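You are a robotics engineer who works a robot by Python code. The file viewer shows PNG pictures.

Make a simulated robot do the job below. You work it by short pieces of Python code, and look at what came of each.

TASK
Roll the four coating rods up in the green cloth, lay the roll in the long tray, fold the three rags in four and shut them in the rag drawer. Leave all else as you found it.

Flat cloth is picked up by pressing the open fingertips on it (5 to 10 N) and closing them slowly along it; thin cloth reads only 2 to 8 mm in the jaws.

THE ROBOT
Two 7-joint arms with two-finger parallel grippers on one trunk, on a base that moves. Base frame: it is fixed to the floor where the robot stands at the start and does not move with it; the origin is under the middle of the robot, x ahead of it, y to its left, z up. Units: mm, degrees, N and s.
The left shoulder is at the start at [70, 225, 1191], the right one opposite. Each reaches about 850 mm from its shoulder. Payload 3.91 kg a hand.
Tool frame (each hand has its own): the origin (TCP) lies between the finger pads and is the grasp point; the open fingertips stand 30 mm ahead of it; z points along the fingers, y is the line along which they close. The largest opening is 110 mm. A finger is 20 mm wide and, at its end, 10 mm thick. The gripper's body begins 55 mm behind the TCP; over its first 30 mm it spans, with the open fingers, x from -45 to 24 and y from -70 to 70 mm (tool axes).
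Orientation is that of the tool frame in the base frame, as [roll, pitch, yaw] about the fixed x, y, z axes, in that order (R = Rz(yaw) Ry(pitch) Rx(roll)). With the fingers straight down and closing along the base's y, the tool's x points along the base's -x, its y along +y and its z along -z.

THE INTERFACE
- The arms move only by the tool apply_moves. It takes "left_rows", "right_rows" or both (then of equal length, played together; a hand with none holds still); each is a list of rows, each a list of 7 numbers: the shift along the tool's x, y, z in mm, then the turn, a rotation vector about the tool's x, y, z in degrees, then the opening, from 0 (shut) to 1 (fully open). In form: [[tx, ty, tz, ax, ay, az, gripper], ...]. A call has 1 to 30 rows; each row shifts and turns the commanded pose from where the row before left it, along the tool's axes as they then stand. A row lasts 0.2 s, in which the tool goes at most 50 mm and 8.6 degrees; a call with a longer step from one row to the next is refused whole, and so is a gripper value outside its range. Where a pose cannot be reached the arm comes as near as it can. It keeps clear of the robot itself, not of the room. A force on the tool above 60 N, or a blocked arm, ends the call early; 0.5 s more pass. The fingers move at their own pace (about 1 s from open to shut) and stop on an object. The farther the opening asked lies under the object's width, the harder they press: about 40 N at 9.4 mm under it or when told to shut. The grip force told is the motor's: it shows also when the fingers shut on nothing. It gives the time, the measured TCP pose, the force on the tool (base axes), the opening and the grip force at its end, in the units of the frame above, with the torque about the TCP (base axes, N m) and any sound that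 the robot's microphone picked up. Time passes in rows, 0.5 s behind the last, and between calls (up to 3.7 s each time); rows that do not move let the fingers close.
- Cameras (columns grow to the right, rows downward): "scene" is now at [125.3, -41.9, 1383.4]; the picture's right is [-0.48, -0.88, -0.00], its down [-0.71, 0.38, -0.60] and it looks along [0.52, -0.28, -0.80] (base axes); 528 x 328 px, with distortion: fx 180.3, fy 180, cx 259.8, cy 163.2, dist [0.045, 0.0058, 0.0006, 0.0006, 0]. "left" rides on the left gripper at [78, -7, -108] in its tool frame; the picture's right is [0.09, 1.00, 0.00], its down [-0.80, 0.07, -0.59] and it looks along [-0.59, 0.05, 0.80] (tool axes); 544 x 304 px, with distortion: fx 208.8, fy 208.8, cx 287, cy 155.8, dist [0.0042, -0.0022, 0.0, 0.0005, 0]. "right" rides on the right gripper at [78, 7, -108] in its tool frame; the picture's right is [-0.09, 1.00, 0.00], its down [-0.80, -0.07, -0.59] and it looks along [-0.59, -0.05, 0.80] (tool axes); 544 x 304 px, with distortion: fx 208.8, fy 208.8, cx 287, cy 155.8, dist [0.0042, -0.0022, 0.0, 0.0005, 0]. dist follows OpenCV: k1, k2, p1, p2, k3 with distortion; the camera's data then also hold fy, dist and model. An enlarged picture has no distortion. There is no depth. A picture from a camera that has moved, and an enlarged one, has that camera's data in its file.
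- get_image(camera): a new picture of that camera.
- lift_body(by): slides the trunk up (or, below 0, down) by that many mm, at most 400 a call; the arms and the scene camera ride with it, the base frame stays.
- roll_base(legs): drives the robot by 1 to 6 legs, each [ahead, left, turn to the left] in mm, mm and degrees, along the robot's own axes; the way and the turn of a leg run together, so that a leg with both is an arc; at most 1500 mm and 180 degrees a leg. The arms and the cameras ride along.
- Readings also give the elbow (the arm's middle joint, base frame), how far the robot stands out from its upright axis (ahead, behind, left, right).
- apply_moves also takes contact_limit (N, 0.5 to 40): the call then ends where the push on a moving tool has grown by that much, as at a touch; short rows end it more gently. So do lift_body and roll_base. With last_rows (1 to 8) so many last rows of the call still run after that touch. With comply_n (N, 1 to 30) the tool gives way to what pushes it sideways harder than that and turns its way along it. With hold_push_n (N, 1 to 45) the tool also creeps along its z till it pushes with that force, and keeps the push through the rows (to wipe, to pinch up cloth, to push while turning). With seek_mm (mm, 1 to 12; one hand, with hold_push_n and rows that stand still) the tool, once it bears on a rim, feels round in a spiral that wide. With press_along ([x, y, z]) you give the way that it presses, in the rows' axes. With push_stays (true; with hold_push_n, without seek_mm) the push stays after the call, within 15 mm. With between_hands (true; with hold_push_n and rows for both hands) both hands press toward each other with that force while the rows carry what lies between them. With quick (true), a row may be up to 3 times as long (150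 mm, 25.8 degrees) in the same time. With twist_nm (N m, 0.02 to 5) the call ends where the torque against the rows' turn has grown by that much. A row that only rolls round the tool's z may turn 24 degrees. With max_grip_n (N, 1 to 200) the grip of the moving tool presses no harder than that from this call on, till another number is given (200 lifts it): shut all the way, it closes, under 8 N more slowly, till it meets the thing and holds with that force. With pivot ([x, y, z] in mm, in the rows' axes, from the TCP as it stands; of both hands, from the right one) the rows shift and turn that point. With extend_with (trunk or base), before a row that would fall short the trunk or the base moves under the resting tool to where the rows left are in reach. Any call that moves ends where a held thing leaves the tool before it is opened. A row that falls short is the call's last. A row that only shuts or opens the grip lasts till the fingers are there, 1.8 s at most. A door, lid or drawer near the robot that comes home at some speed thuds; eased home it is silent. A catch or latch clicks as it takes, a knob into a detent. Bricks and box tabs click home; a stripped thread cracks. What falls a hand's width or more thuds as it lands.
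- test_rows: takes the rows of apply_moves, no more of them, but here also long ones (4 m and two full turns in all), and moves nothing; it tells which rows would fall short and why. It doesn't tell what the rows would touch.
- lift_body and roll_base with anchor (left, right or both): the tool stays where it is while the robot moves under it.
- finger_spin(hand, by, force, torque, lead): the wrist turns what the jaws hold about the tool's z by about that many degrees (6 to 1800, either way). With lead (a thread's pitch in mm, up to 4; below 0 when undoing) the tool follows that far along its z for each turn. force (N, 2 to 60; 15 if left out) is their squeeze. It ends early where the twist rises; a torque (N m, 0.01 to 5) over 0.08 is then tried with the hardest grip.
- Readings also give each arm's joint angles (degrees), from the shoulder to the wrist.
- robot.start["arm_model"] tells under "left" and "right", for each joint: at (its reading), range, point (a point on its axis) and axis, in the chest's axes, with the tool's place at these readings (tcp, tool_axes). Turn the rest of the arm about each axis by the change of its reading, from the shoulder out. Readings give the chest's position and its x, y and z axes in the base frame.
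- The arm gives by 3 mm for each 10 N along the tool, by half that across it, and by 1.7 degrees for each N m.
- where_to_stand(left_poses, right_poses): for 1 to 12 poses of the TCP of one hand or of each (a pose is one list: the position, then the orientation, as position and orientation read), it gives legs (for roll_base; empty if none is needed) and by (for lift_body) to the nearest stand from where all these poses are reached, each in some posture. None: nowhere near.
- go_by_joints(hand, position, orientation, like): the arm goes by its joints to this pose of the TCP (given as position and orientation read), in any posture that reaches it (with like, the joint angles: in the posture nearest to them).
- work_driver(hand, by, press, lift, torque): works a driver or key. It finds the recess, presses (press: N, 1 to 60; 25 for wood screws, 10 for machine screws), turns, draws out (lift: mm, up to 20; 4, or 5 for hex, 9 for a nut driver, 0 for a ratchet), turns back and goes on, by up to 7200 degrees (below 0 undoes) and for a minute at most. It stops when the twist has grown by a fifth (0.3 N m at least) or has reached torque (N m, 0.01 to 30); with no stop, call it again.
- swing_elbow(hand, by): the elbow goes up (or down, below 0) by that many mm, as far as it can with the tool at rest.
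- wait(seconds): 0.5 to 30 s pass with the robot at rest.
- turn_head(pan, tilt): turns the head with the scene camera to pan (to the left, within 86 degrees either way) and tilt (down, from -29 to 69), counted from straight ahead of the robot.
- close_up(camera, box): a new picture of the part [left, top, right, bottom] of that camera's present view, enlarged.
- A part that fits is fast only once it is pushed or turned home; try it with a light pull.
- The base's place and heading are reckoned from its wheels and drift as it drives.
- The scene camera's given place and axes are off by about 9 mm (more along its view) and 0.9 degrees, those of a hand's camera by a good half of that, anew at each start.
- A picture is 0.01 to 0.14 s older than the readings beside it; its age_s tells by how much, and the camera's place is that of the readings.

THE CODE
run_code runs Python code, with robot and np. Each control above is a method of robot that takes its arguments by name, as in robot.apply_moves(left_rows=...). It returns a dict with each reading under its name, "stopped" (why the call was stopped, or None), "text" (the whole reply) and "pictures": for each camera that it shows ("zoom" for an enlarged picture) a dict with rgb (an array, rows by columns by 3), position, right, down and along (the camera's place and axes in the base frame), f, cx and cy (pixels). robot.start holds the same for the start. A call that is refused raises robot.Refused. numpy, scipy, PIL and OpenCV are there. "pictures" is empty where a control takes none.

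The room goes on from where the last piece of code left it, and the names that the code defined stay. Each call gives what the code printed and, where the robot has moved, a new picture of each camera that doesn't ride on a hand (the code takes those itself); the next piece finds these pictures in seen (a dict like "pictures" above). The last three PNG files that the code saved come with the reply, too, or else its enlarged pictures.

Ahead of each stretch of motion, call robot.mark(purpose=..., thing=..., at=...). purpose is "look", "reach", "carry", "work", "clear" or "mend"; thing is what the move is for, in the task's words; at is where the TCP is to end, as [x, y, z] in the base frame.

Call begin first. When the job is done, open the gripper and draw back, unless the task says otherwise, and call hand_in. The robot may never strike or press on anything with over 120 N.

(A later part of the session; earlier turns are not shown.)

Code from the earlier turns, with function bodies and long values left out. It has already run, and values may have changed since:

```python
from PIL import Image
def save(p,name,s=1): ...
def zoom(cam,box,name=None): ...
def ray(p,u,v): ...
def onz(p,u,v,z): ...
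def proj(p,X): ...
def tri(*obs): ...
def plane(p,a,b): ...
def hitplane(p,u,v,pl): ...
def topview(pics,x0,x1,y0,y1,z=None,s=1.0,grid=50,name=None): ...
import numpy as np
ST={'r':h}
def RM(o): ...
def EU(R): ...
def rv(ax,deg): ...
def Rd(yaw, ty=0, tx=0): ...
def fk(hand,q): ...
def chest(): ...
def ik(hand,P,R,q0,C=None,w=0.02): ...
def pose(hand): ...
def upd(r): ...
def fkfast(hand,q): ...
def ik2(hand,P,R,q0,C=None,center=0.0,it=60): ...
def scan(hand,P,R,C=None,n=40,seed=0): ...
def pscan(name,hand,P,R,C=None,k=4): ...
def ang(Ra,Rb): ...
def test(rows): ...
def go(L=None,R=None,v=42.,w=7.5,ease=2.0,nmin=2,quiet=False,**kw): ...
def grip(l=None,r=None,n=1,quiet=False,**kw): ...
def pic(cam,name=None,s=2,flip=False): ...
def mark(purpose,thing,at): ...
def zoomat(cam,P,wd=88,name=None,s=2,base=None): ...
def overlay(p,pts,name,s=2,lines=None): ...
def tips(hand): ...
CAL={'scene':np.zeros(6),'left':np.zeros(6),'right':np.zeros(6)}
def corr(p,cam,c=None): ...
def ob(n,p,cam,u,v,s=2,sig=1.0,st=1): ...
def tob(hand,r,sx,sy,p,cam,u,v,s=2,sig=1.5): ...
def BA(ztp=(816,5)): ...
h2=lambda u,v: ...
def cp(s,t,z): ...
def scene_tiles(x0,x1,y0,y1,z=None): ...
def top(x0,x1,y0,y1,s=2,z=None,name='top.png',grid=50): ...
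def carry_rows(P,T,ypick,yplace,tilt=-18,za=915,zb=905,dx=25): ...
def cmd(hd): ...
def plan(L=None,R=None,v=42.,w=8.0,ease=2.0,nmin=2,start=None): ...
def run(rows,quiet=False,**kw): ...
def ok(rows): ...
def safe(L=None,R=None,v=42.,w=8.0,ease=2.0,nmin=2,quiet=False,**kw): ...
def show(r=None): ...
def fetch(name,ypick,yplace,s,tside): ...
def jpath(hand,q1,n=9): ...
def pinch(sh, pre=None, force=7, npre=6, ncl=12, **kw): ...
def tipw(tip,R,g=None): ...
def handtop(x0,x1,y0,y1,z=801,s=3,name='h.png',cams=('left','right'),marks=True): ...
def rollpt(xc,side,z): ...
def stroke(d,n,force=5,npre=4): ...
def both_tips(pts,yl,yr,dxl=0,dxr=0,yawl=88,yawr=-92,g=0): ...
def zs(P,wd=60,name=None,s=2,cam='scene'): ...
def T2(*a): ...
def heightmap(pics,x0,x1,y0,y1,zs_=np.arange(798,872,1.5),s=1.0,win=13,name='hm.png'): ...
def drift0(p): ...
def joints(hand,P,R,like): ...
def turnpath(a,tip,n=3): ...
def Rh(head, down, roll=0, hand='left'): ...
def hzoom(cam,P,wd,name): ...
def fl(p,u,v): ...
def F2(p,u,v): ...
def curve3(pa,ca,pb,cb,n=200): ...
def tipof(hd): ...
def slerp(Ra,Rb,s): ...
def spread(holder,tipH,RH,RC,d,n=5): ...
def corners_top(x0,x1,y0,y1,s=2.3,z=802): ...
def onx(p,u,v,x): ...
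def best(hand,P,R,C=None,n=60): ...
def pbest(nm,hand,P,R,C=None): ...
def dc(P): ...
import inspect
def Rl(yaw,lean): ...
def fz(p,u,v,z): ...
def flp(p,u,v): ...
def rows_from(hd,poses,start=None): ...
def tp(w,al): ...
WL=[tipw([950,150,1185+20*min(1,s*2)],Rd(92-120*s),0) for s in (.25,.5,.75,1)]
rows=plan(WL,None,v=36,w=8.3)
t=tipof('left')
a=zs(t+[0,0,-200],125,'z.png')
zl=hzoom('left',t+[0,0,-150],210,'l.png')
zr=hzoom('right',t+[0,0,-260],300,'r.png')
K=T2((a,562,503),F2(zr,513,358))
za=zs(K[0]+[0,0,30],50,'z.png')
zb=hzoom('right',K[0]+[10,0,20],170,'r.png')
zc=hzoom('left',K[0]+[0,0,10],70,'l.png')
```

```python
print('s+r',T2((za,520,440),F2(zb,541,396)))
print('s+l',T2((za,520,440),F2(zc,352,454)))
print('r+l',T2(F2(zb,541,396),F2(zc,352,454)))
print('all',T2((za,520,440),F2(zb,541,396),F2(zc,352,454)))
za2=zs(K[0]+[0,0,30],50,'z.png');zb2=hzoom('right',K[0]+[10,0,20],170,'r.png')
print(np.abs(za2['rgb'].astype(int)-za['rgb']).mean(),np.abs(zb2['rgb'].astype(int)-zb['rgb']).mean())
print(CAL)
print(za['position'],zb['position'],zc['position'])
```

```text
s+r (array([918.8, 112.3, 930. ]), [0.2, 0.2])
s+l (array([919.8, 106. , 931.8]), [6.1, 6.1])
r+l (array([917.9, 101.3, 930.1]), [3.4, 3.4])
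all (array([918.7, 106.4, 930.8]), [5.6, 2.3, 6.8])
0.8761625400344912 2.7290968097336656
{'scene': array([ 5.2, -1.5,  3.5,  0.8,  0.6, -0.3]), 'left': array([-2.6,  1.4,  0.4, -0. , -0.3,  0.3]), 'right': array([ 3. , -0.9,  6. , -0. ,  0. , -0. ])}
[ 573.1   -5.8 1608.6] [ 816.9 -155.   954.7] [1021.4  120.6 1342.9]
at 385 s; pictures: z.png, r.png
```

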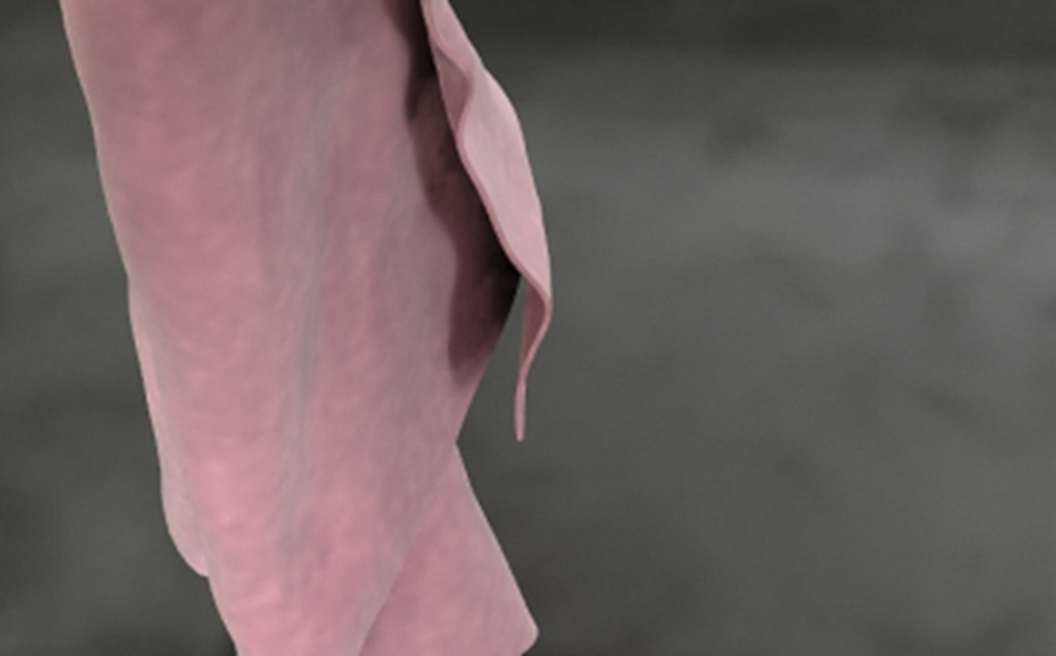

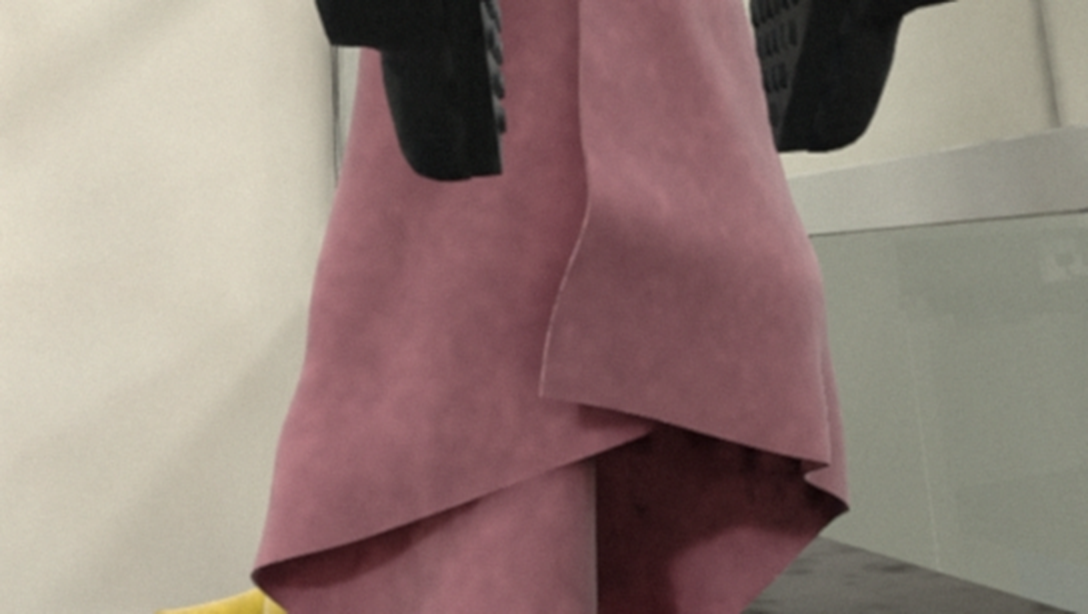

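```python
K=T2((za,520,440),F2(zb,541,396))[0]
def FF(p,pts): return [F2(p,*q)[1:] for q in pts]
e_s=[(520,440),(519,400),(524,365),(538,340),(549,310),(540,290),(505,245),(480,195),(463,150),(466,110),(470,80),(445,45),(428,0)]
e_r=[(541,396),(545,350),(555,305),(572,258),(588,205),(586,160),(580,100),(579,0)]
try:
    c=curve3(za,e_s,zb,FF(zb,e_r));print(np.round(c[0] if isinstance(c,tuple) else c,1))
except Exception as e: print(e)
```

```text
(520, 440) (array([918.6, 112.1, 930.8]), [0.0, 0.0]) [545.6 221.9]
(519, 400) (array([921. , 111. , 943.1]), [0.1, 0.1]) [536.9 286.1]
(524, 365) (array([924. , 109.1, 952.1]), [0.0, 0.0]) [522.9 333. ]
(538, 340) (array([925.8, 105.7, 958.8]), [0.1, 0.1]) [511.2 367.5]
(549, 310) (array([927.9, 102.8, 967. ]), [0.0, 0.0]) [499.1 410. ]
(540, 290) (array([928.5, 103.7, 973.8]), [0.0, 0.0]) [500.6 443.3]
(505, 245) (array([930.5, 108.7, 987.4]), [0.0, 0.0]) [506.2 505.5]
(480, 195) (array([ 932.6,  111.6, 1002.1]), [0.1, 0.1]) [507.6 570.8]
(463, 150) (array([ 935.1,  113.9, 1012.4]), [0.9, 0.9]) [508. 613.]
(466, 110) (array([ 938.9,  115. , 1014.3]), [4.3, 4.3]) [508. 613.]
(470, 80) (array([ 941.7,  115.5, 1015.8]), [6.9, 6.9]) [508. 613.]
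(445, 45) (array([ 945.9,  121. , 1018. ]), [8.7, 8.7]) [508. 613.]
(428, 0) (array([ 950.8,  125.6, 1020.6]), [11.7, 11.7]) [508. 613.]
[[ 918.6  112.1  930.8]
 [ 921.   111.   943.1]
 [ 924.   109.1  952.1]
 [ 925.8  105.7  958.8]
 [ 927.9  102.8  967. ]
 [ 928.5  103.7  973.8]
 [ 930.5  108.7  987.4]
 [ 932.6  111.6 1002.1]
 [ 935.1  113.9 1012.4]
 [ 938.9  115.  1014.3]
 [ 941.7  115.5 1015.8]
 [ 945.9  121.  1018. ]
 [ 950.8  125.6 1020.6]]
at 385 s; pictures: none, as the robot has not moved
```

```python
h_s=[(372,635),(410,540),(457,440),(475,390),(500,330),(518,280)]
h_r=[(255,570),(350,540),(450,507),(550,472),(600,455),(655,432)]
c=curve3(za,h_s,zb,FF(zb,h_r))
for P in ([930,113.5,935],[945,115,935],[945,115,950],[960,117,930]):
    print(P,2*np.array(proj(za,np.array(P,float)))+.5)
print(2*np.array(proj(za,K))+.5)
for hd_ in (8,15,25):
  pbest(str(hd_),'right',np.array([914,111,952.]),Rh(hd_,22))
  pbest(str(hd_)+' pre','right',np.array([864,104,972.]),Rh(hd_,22))
```

```text
(372, 635) (array([888.6, 142.3, 904.1]), [0.0, 0.0]) [723.9  77.3]
(410, 540) (array([907.5, 136.1, 908.3]), [0.0, 0.0]) [628.5 109. ]
(457, 440) (array([927.3, 127.9, 913.4]), [0.0, 0.0]) [528.7 143.8]
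(475, 390) (array([937.5, 124.9, 915.8]), [0.1, 0.1]) [480.4 160.8]
(500, 330) (array([948.4, 120.7, 919.4]), [1.1, 1.1]) [432. 181.]
(518, 280) (array([953.1, 119.2, 921.6]), [6.5, 6.5]) [432. 181.]
[930, 113.5, 935] [[515.4 379. ]]
[945, 115, 935] [[514.7 312.7]]
[945, 115, 950] [[504.9 275.9]]
[960, 117, 930] [[514.7 260.1]]
[[519.6 441.2]]
8 ([32, -1, -106, 62, 61, -47, 49], [665.0, -199.0, 1169.0], 22)
8 pre ([1, -2, -70, 76, 59, -17, 11], [524.0, -194.0, 1127.0], 21)
15 ([27, 4, -97, 68, 54, -36, 42], [646.0, -226.0, 1157.0], 27)
15 pre ([10, 6, -81, 80, 57, -25, 19], [565.0, -236.0, 1130.0], 27)
25 ([26, 11, -92, 74, 43, -28, 41], [642.0, -260.0, 1158.0], 34)
25 pre ([16, 14, -86, 85, 48, -26, 27], [595.0, -278.0, 1142.0], 36)
at 385 s; pictures: none, as the robot has not moved
```

```python
RC=Rh(10,22);zc_=RC[:,2]
tipG=np.array([943.,110.5,940.]);tipP=tipG-zc_*50
mark('reach','pink rag',tipG-zc_*30)
safe(None,[tipw([878,45,968],Rh(38,22),24),tipw(tipP,RC,24)],v=36,w=8.2)
za=zs(K+[0,0,20],60,'z.png');zb=hzoom('right',K+[0,0,15],150,'r.png')
```

```text
l [949.6, 149.6, 1233.6] [-179.7, -0.1, -27.9] F [0.0, 2.3, 0.9] w 1.7 g 37.0 q [128, 25, -129, 97, -65, 30, -51]
r [869.6, 98.5, 970.5] [179.9, 67.8, -170.4] F [3.1, -0.5, -1.3] w 25.1 g 0.1 q [13, 4, -85, 76, 64, -29, 22]
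t 387.1 base [439.2, -1.0, -0.2] chest z 1425.4 []
at 388 s; pictures: scene, z.png, r.png
```

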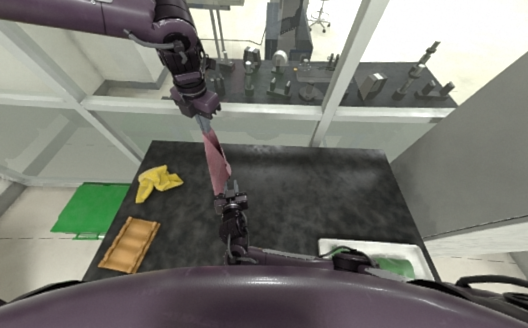

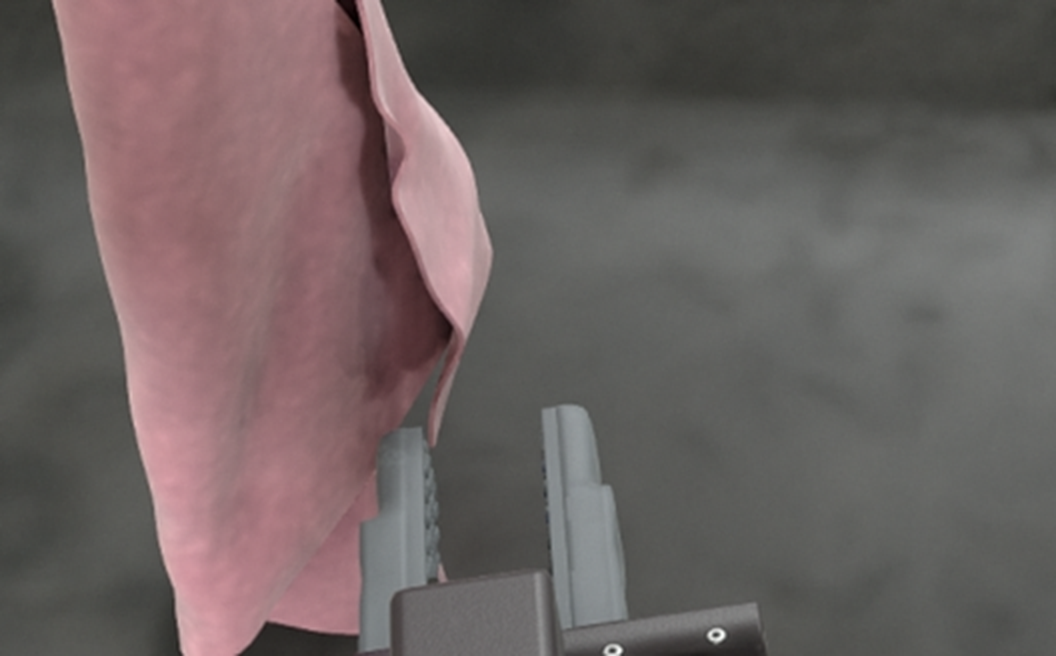

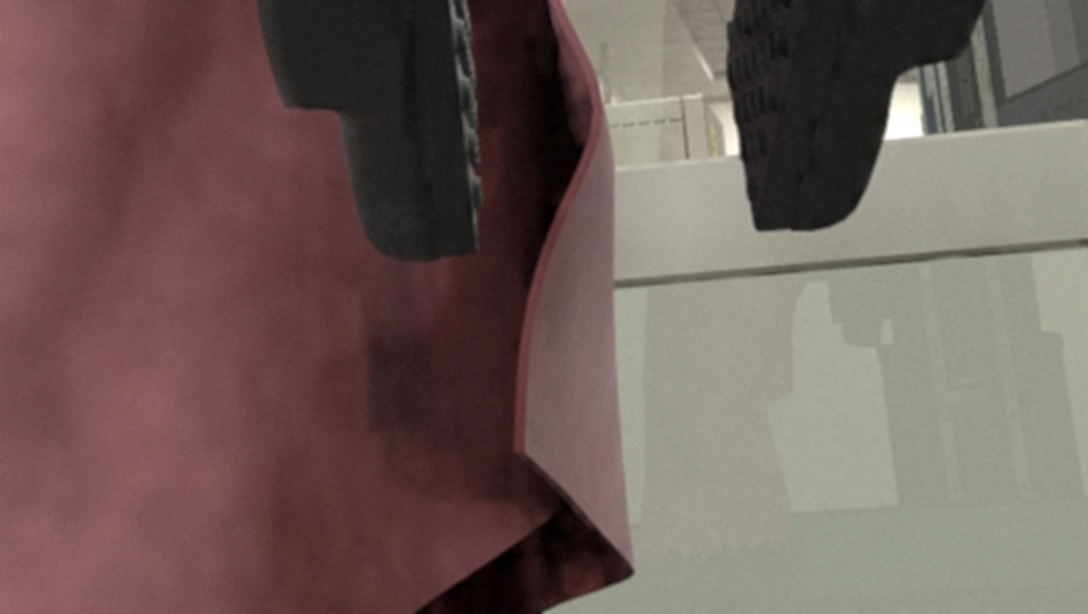

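```python
za=zs(K+[0,0,20],60,'z.png');zb=hzoom('right',K+[0,0,15],150,'r.png')
```

```text
at 388 s; pictures: z.png, r.png
```

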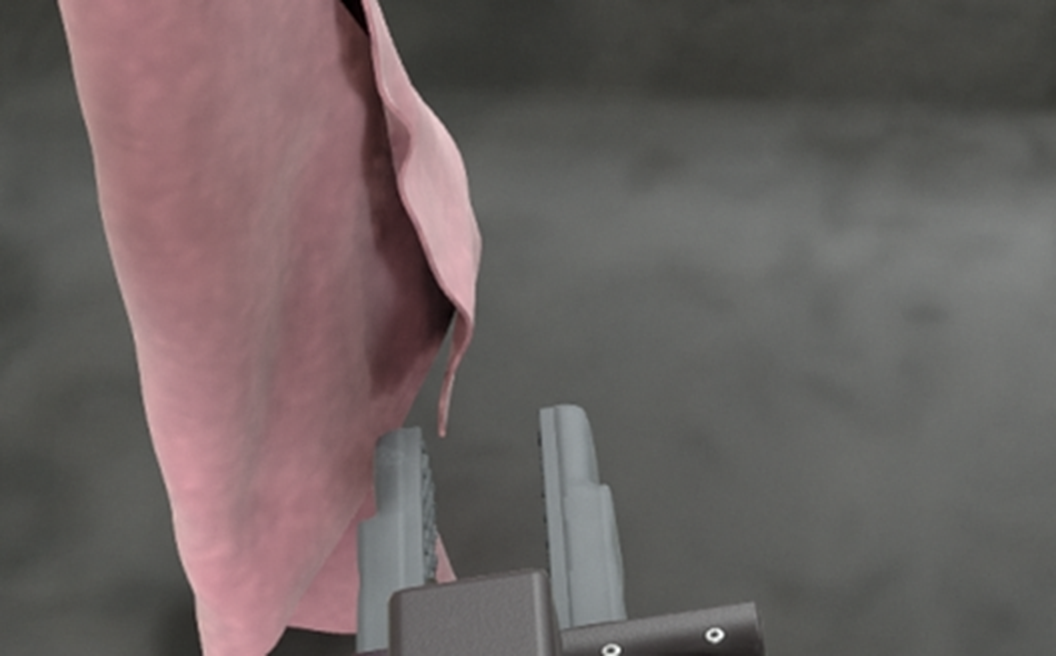

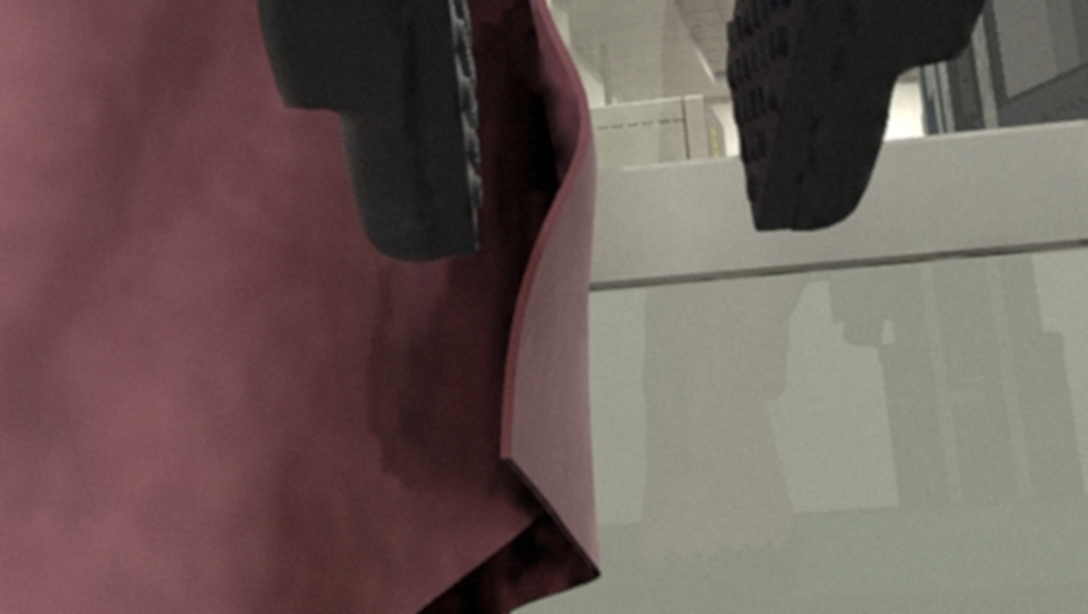

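```python
K2=T2((za,442,436),F2(zb,505,458));print(K2)
P,R=pose('right');print('tool',R.T@(K2[0]-P))
def ray_at(p,u,v,dist):
    q=onz(p,*h2(u,v),p['position'][2]+10) if False else None
for nm,Q in [('K',K2[0])]: pass
# hand camera alone: where the edge's rays meet the plane x = edge
for uv,xx in [((505,458),919),((513,340),922),((540,245),925),((580,140),928)]:
    f=F2(zb,*uv);Q1=onz(zb,*h2(*f[1:]),zb['position'][2]+50);c0=np.array(zb['position']);d=(Q1-c0);d=d*np.sign(d[0]);Q=c0+d*(xx-c0[0])/d[0];print(uv,Q,R.T@(Q-P))
for uv in [(478,248),(757,228)]:
    f=F2(zb,*uv);Q1=onz(zb,*h2(*f[1:]),zb['position'][2]+50);c0=np.array(zb['position']);d=(Q1-c0);d=d*np.sign(d[0]);dl=R.T@d;cl=R.T@(c0-P);print('finger',cl+dl*(30-cl[2])/dl[2])
```

```text
(array([914.7, 119.9, 930. ]), [0.3, 0.3])
tool [19.4 13.4 59.8]
(505, 458) [919.  121.  929.7] [17.9 13.8 64. ]
(513, 340) [922.  119.7 942.4] [ 5.2 12.1 61.8]
(540, 245) [925.  116.2 953. ] [-5.5  8.1 59.9]
(580, 140) [928.  110.8 965.3] [-17.7   2.3  57.2]
finger [ 9.  14.6 30. ]
finger [  9.2 -12.5  30. ]
at 388 s; pictures: none, as the robot has not moved
```

```python
ims=[]
for i in range(6):
    z=zs(K+[0,0,15],150,cam='right');ims.append(np.array(Image.fromarray(z['rgb']).rotate(180))[:,190:370])
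Image.fromarray(np.hstack(ims)).save('r.png')
za=zs(K+[0,0,20],60,'z.png');zb=hzoom('right',K+[0,0,15],150,'r2.png')
```

```text
at 388 s; pictures: r.png, z.png, r2.png
```

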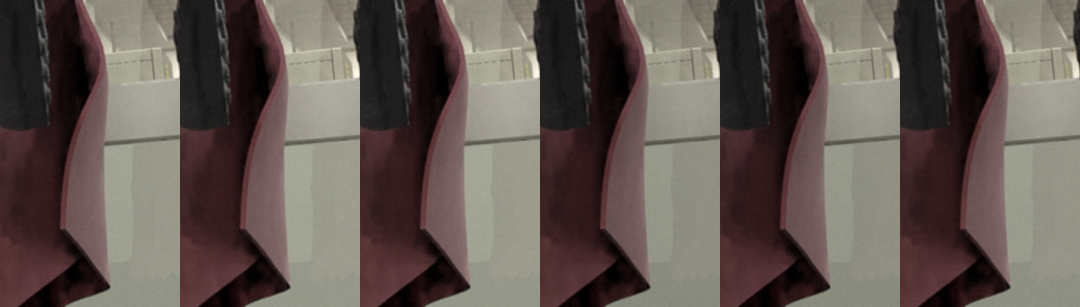

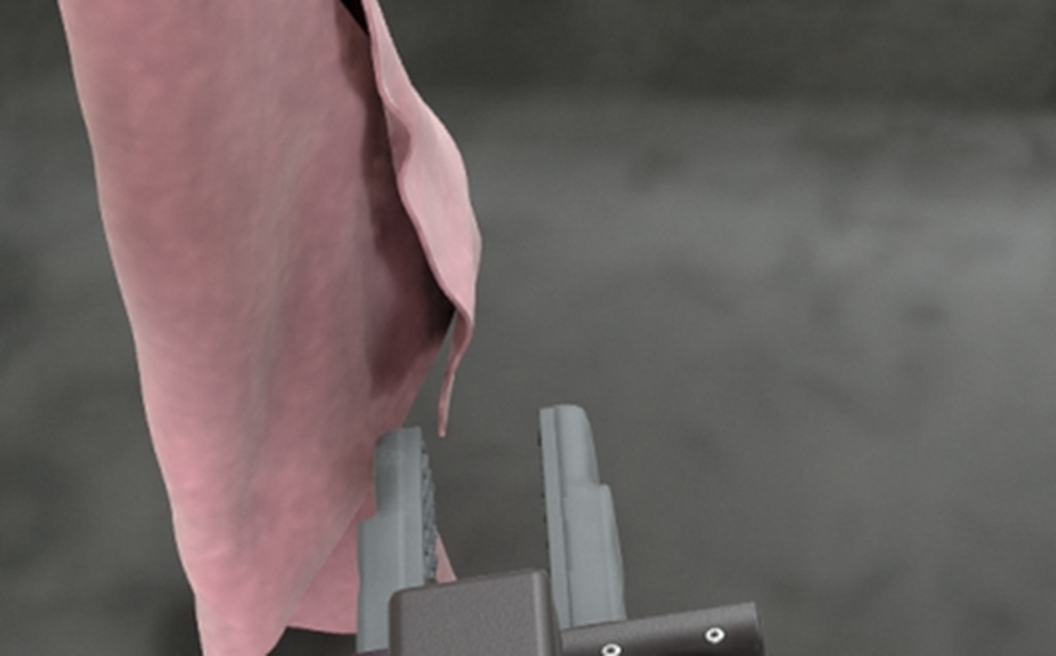

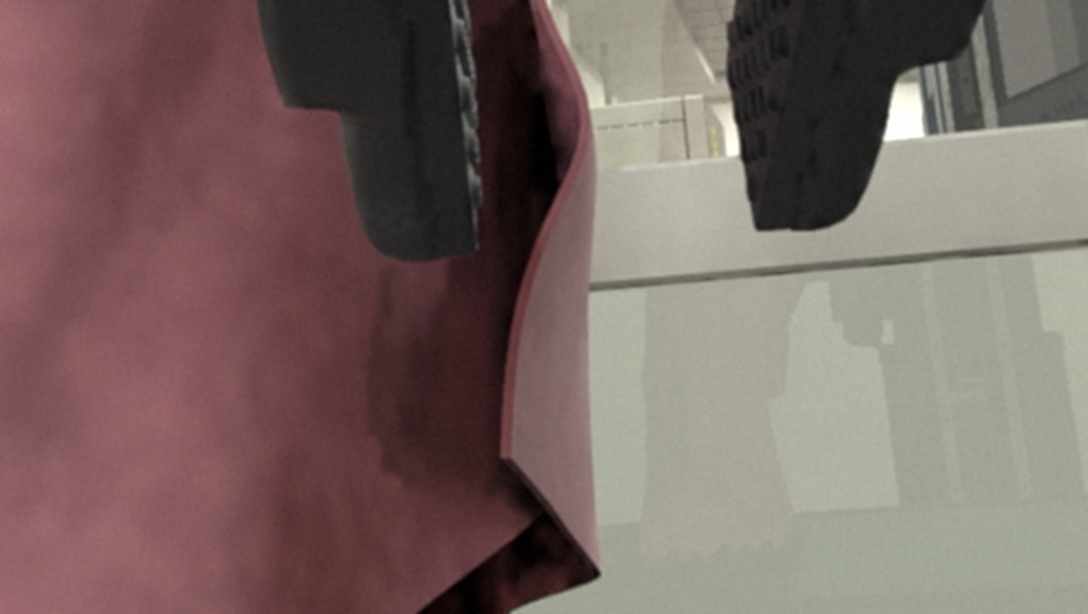

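```python
ims=[np.array(Image.fromarray(zb['rgb']).rotate(180))[:,190:370]]
for i in range(4):
    upd(robot.wait(seconds=0.5));z=zs(K+[0,0,15],150,cam='right');ims.append(np.array(Image.fromarray(z['rgb']).rotate(180))[:,190:370]);print(ST['r']['time_s'])
Image.fromarray(np.hstack(ims)).save('r.png')
```

```text
388.5
389.1
389.7
390.2
at 390 s; pictures: scene, r.png
```

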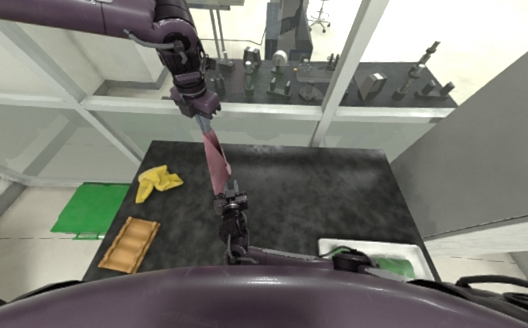

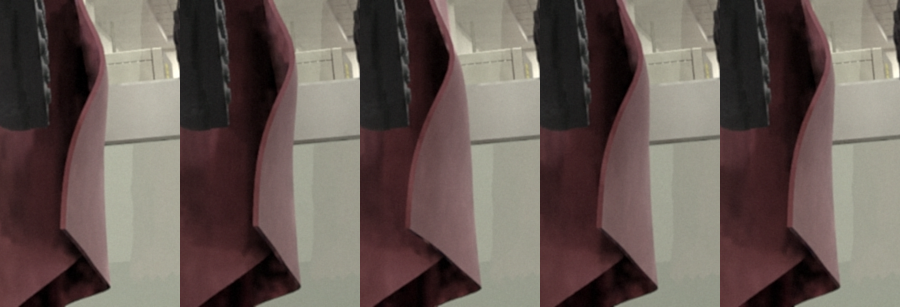

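```python
P,R=pose('right')
W=[(P+R@np.array(d,float),R,25) for d in [(1,6,14),(2,6.5,28),(2,6,39),(2,0,48),(2,-4,55)]]
rr=rows_from('right',W);print(ok({'right_rows':rr}))
run({'right_rows':rr})
za=zs(K+[5,0,20],60,'z.png');zb=hzoom('right',tipof('right')+[0,0,0],170,'r.png')
```

```text
True
l [949.8, 150.4, 1233.7] [-179.8, -0.1, -27.9] F [-0.1, 1.7, 1.0] w 1.7 g 36.9 q [128, 25, -129, 97, -65, 30, -51]
r [920.4, 102.8, 948.2] [-180.0, 67.8, -170.2] F [2.5, -0.9, -1.9] w 25.1 g 0.0 q [16, 0, -80, 65, 55, -26, 29]
t 392.1 base [439.2, -1.0, -0.2] chest z 1425.4 []
at 392 s; pictures: scene, z.png, r.png
```

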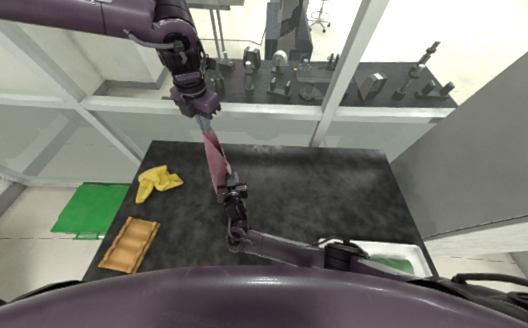

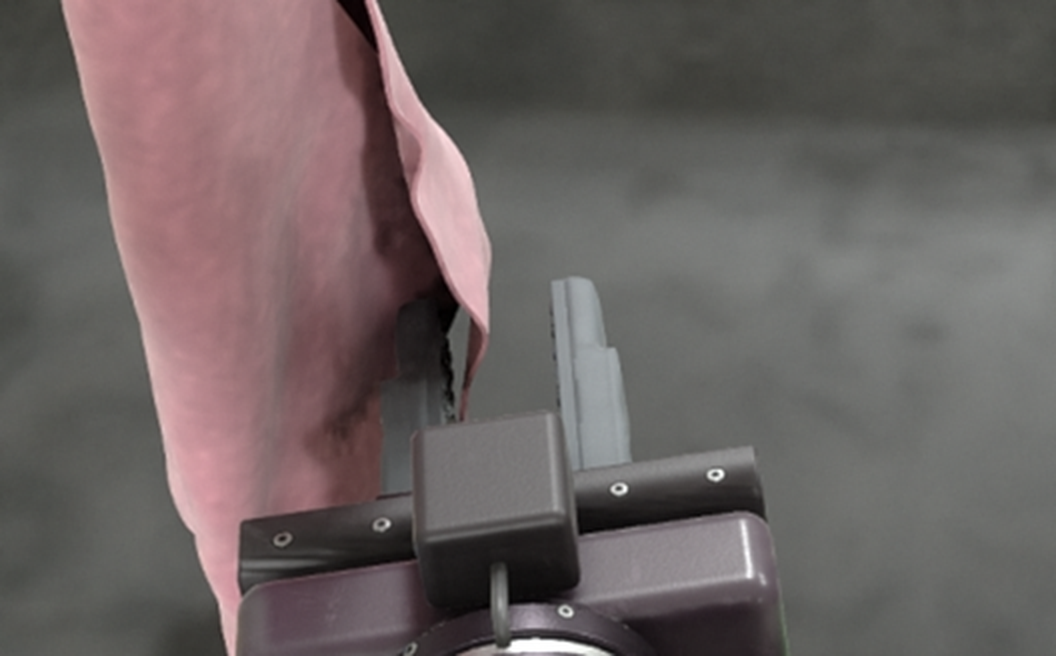

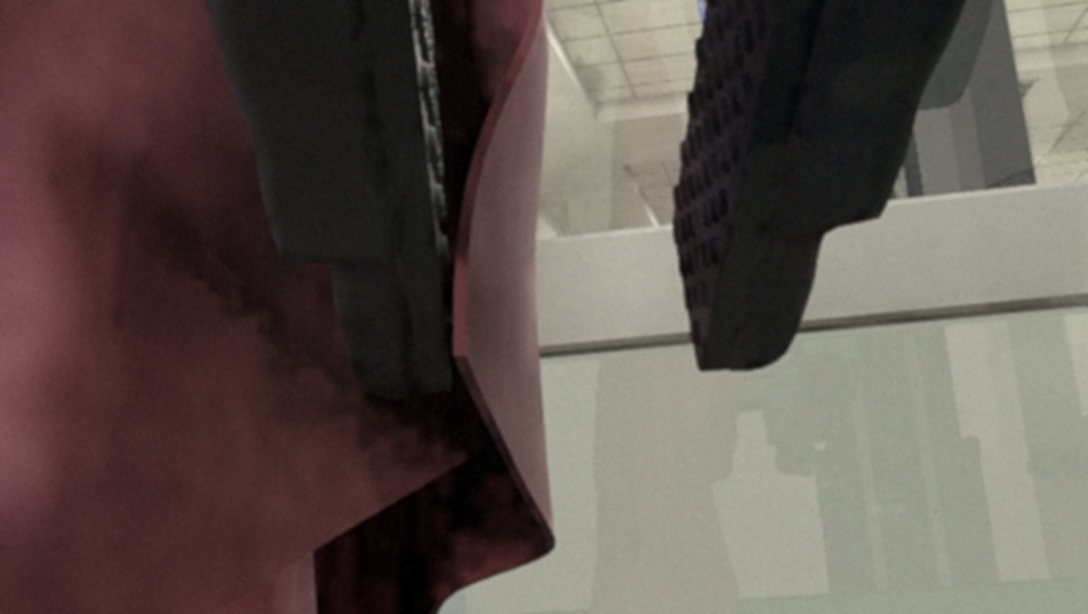

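```python
mark('work','pink rag',pose('right')[0])
run({'right_rows':[[0,-2,1.5,0,0,0,0],[0,0,0,0,0,0,0]]})
za=zs(K+[5,0,20],60,'z.png');zb=hzoom('right',tipof('right')+[0,0,0],170,'r.png')
print(tipof('left'),tipof('right'),np.linalg.norm(tipof('left')-tipof('right')))
```

```text
l [949.7, 150.3, 1233.6] [-179.8, -0.1, -27.9] F [0.0, 1.6, 1.1] w 1.7 g 36.9 q [128, 25, -129, 97, -65, 30, -51]
r [921.7, 101.4, 947.5] [-179.9, 67.8, -170.0] F [2.8, -0.5, -1.5] w 1.9 g 39.8 q [16, 0, -80, 65, 55, -26, 29]
t 393.1 base [439.2, -1.0, -0.2] chest z 1425.4 []
[ 949.8  150.4 1203.6] [949.1 106.2 936.2] 271.0637651629763
at 394 s; pictures: scene, z.png, r.png
```

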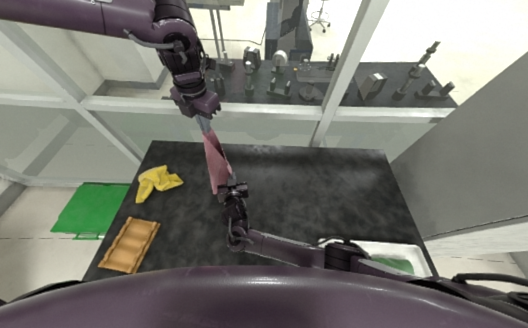

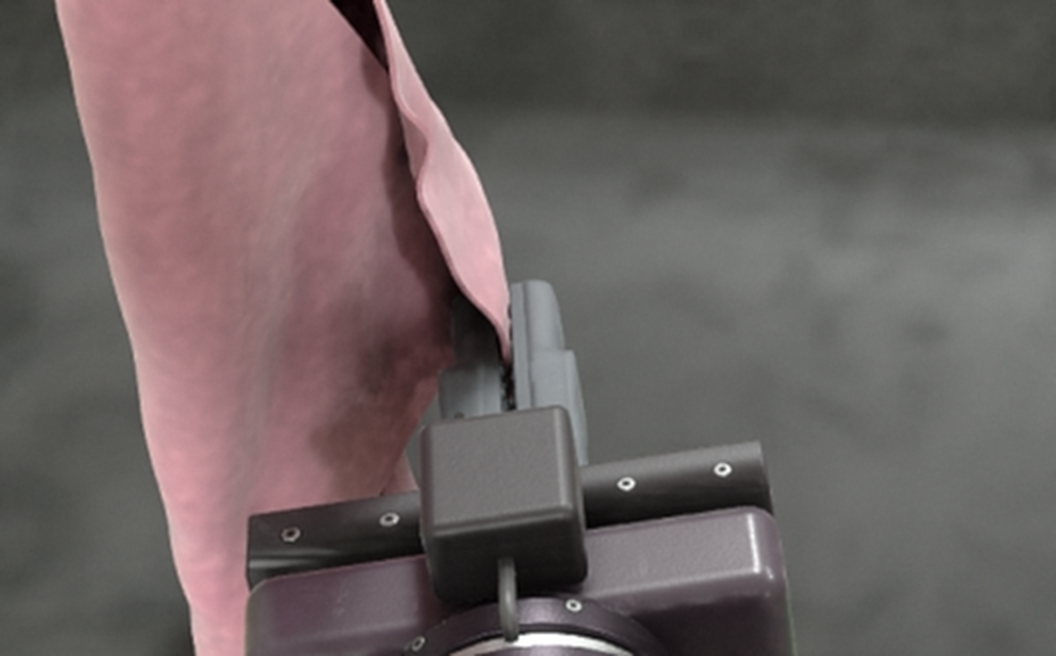

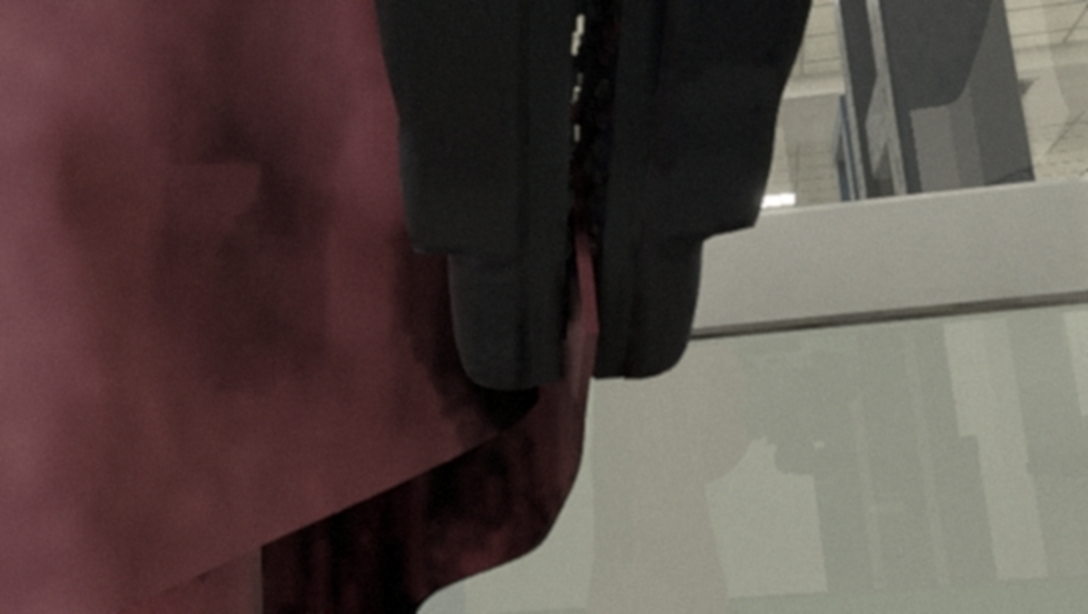

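```python
Ls,Rs=spread('left',[965,118,1125],Rd(-92),Rd(-92),262,n=6)
for l,r_ in zip(Ls,Rs):
    tl=l[0]+l[1][:,2]*30;tr=r_[0]+r_[1][:,2]*30;print(tl,tr,np.linalg.norm(tl-tr))
rows=plan(Ls,Rs,v=36,w=7.5);print(len(rows['left_rows']),robot.test_rows(**rows)['text'])
pts=[(985,1088,0),(950,1042,0),(838,952,0),(783,920,0),(730,916,0)]
Ll,Rl_=both_tips(pts,118,-144,yawl=-92,yawr=-92)
rows2=plan(Ls+Ll,Rs+Rl_,v=49,w=8.5);print(len(rows2['left_rows']),robot.test_rows(**rows2)['text'])
```

```text
[ 952.3  145.  1190.5] [951.7  42.8 947.6] 263.55313763581364
[ 954.9  139.6 1177.4] [954.3 -12.8 969.6] 257.6502052632377
[ 957.4  134.2 1164.3] [956.9 -59.9 999.6] 254.53188258148816
[ 959.9  128.8 1151.2] [ 959.6  -98.3 1036.1] 254.6289502089121
[ 962.5  123.4 1138.1] [ 962.3 -127.1 1078.3] 257.51062752716274
[ 965.  118. 1125.] [ 965. -144. 1125.] 262.0
16 every row is in reach
22 every row is in reach
at 394 s; pictures: scene
```

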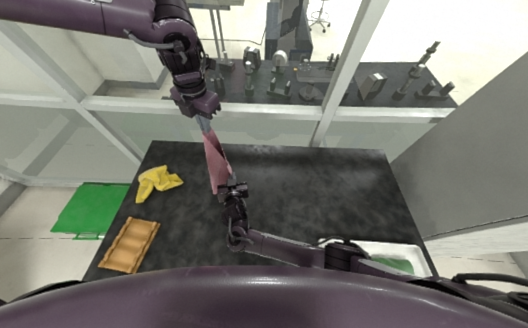

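```python
mark('work','pink rag',[965,-144,1155])
run(rows)
a=zs([965,-13,1000],170,'z.png');pl=corr(pic('left','l.png',2,True),'left');pr=corr(pic('right','r.png',2,True),'right')
```

```text
l [964.9, 116.8, 1154.0] [179.9, 0.0, -91.7] F [0.2, 1.0, 0.7] w 1.7 g 37.5 q [114, 20, -127, 90, -62, 22, -113]
r [964.2, -144.4, 1154.8] [-179.8, 0.2, -92.0] F [1.8, -0.2, -1.4] w 1.9 g 40.0 q [96, 31, -100, 88, -83, 5, 58]
t 398.0 base [439.2, -1.0, -0.2] chest z 1424.8 []
at 399 s; pictures: scene, z.png, l.png, r.png
```

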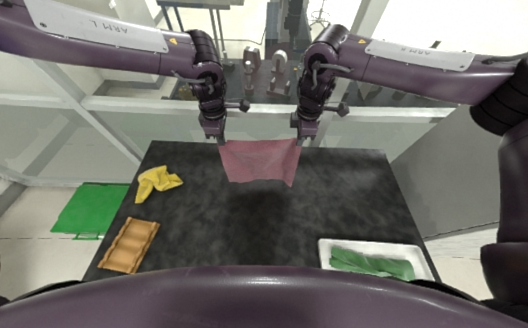

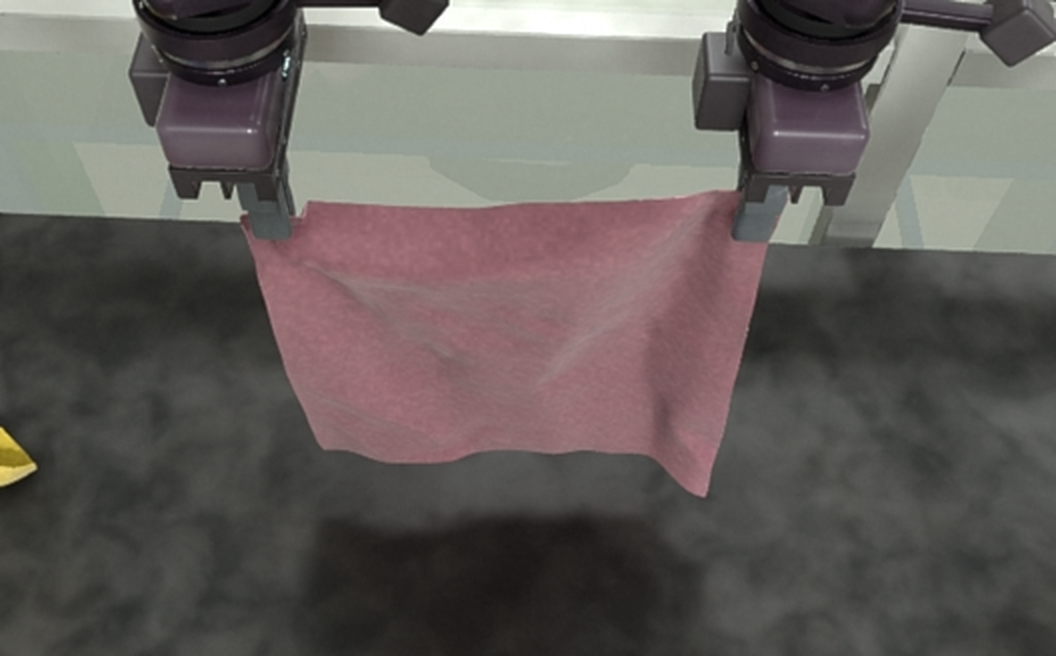

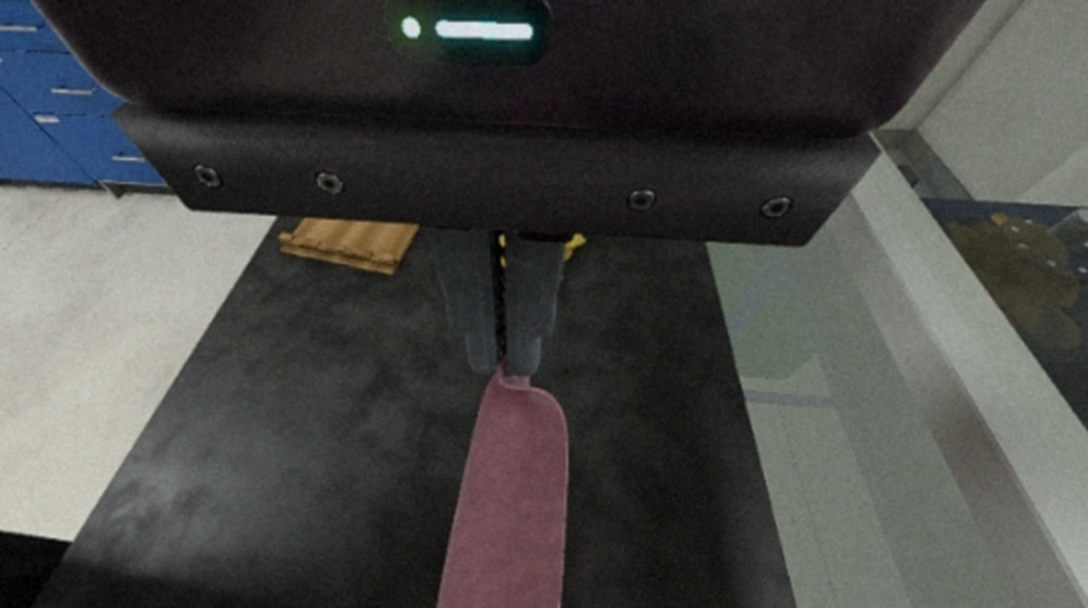

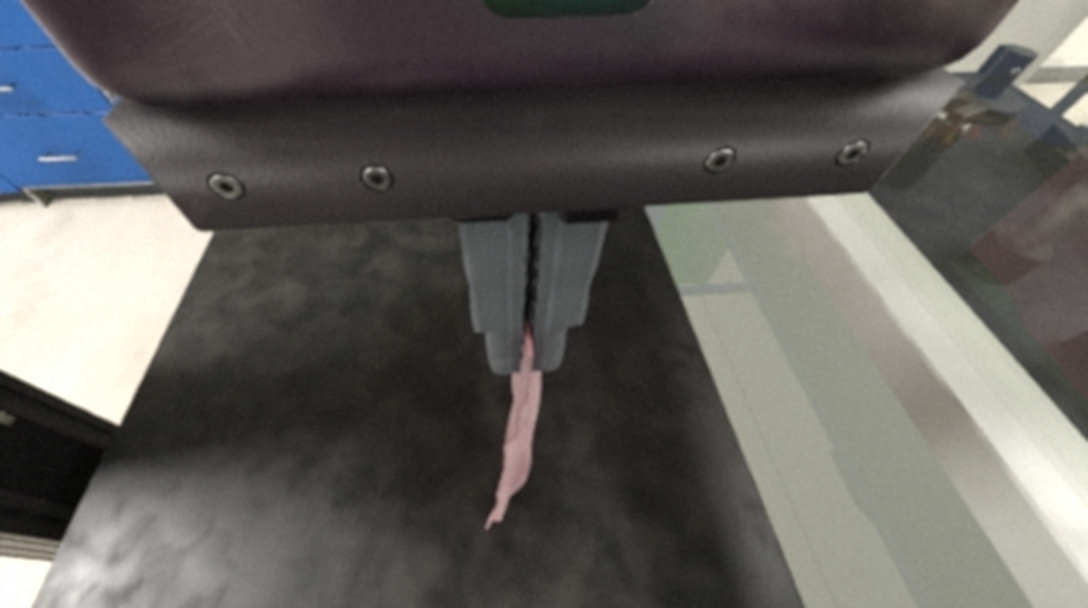

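```python
RRr=rv([1,0,0],-12)@Rd(-92);RLl=Rd(-92)
safe([tipw([985,119,1098],RLl,0)],[tipw([985,-146,1098],RRr,0)],v=14,w=4)
upd(robot.wait(seconds=0.5))
a=zs([985,-13,960],150,'z.png');pr=corr(pic('right','r.png',2,True),'right')
```

```text
l [985.1, 118.8, 1127.4] [179.9, 0.0, -92.1] F [-0.3, 1.3, 2.6] w 1.7 g 36.8 q [109, 18, -126, 83, -62, 21, -118]
r [984.6, -139.4, 1127.8] [-179.5, -12.1, -92.1] F [2.3, -1.0, -0.8] w 1.9 g 40.1 q [101, 16, -116, 77, -81, 9, 61]
t 400.3 base [439.2, -1.0, -0.2] chest z 1425.7 []
at 401 s; pictures: scene, z.png, r.png
```

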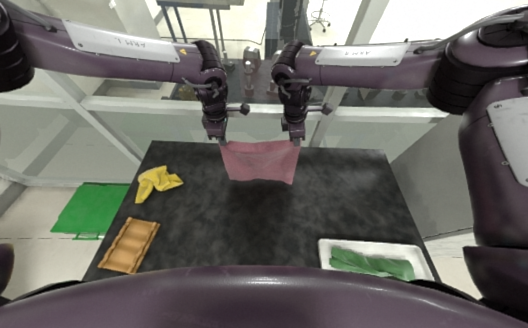

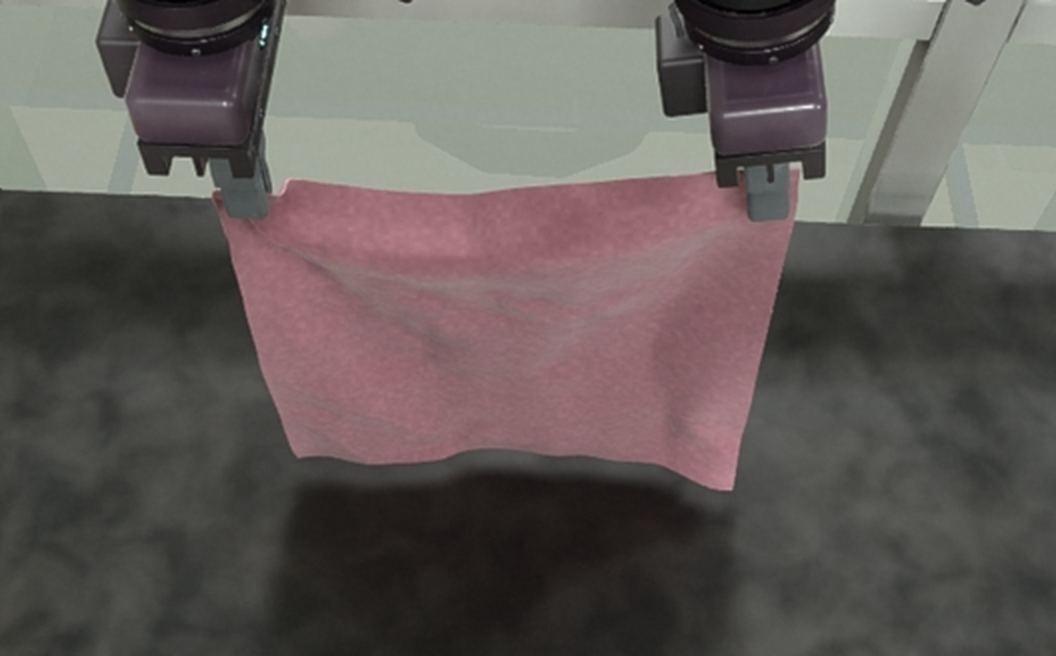

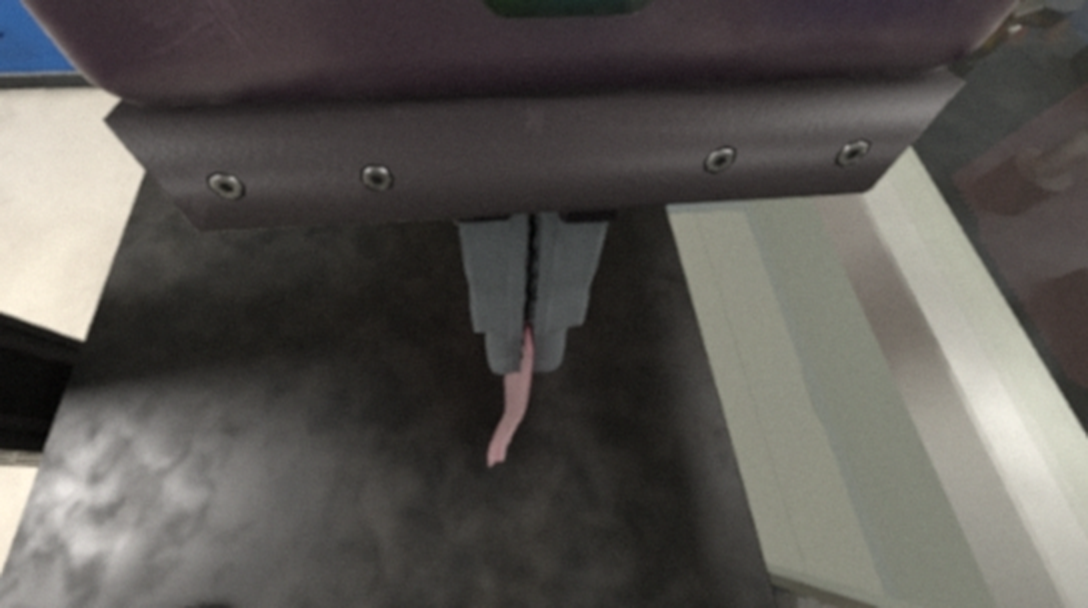

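```python
print(T2((a,732,490),F2(pr,488,466)))
c0=np.array(a['position'])
for uv in [(298,458),(380,464),(500,450),(660,465),(732,490)]:
    print(uv,onz(a,*h2(*uv),822))
```

```text
(array([ 962.7, -171.4,  811.2]), [0.3, 0.3])
(298, 458) [980.2 129.1 822. ]
(380, 464) [975.9  72.4 822. ]
(500, 450) [987.3 -10.3 822. ]
(660, 465) [ 976.4 -120.8  822. ]
(732, 490) [ 957.6 -168.9  822. ]
at 401 s; pictures: none, as the robot has not moved
```

```python
pts=[(950,1090),(908,1063),(838,977),(783,926),(730,915)]
Ll=[tipw([x,119,z],RLl,0) for x,z in pts];Rl_=[tipw([x,-146,z],slerp(RRr,Rd(-92),min(1,(i+1)/5*.6)),0) for i,(x,z) in enumerate(pts)]
mark('work','pink rag',[730,-146,945])
safe(Ll,Rl_,v=38,ease=1.0)
corners_top(760,1020,-220,190,s=2.4,z=802)
```

```text
l [729.6, 118.9, 944.4] [179.8, 0.0, -92.1] F [0.2, 0.3, 1.7] w 1.7 g 36.6 q [79, 30, -126, 115, -54, -25, -102]
r [729.7, -143.6, 944.5] [179.9, -4.9, -92.0] F [0.7, 1.1, -0.5] w 1.9 g 40.6 q [80, 30, -128, 115, -58, -25, 84]
t 403.7 base [439.2, -1.0, -0.2] chest z 1425.3 []
at 404 s; pictures: scene, top.png
```

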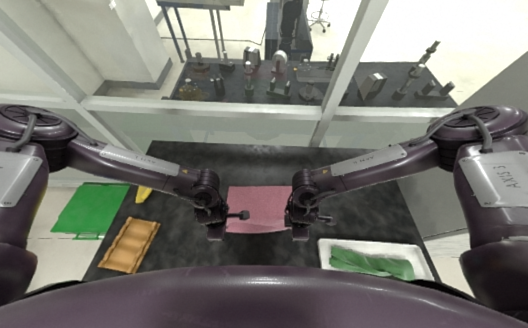

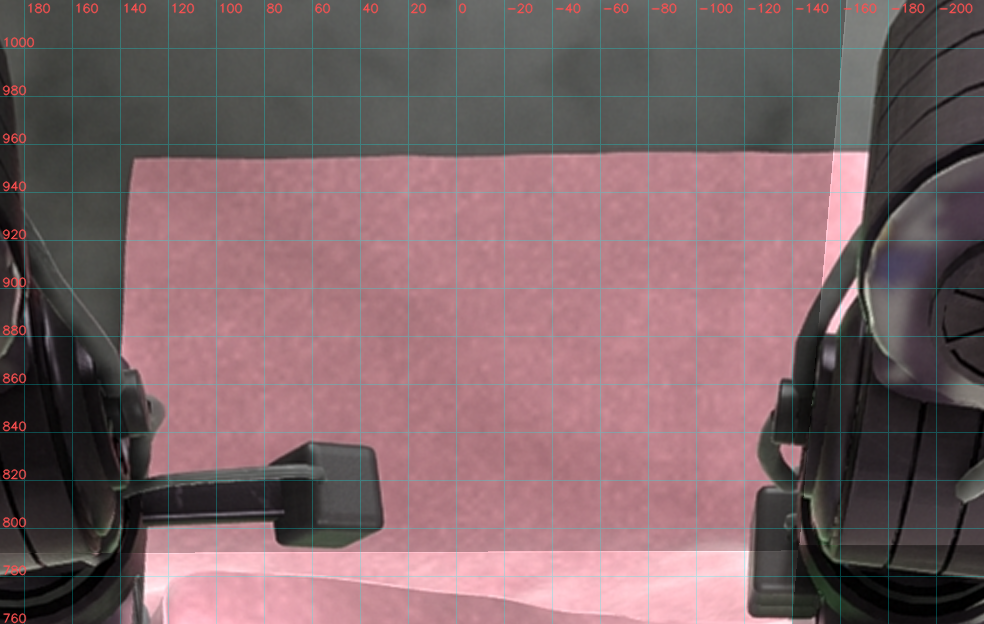

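```python
zr=hzoom('right',[900,-150,802],260,'r.png');zl=hzoom('left',[900,120,802],260,'l.png')
topview([zr],780,1000,-220,-60,802,3,20,'top.png')
```

```text
at 404 s; pictures: r.png, l.png, top.png
```

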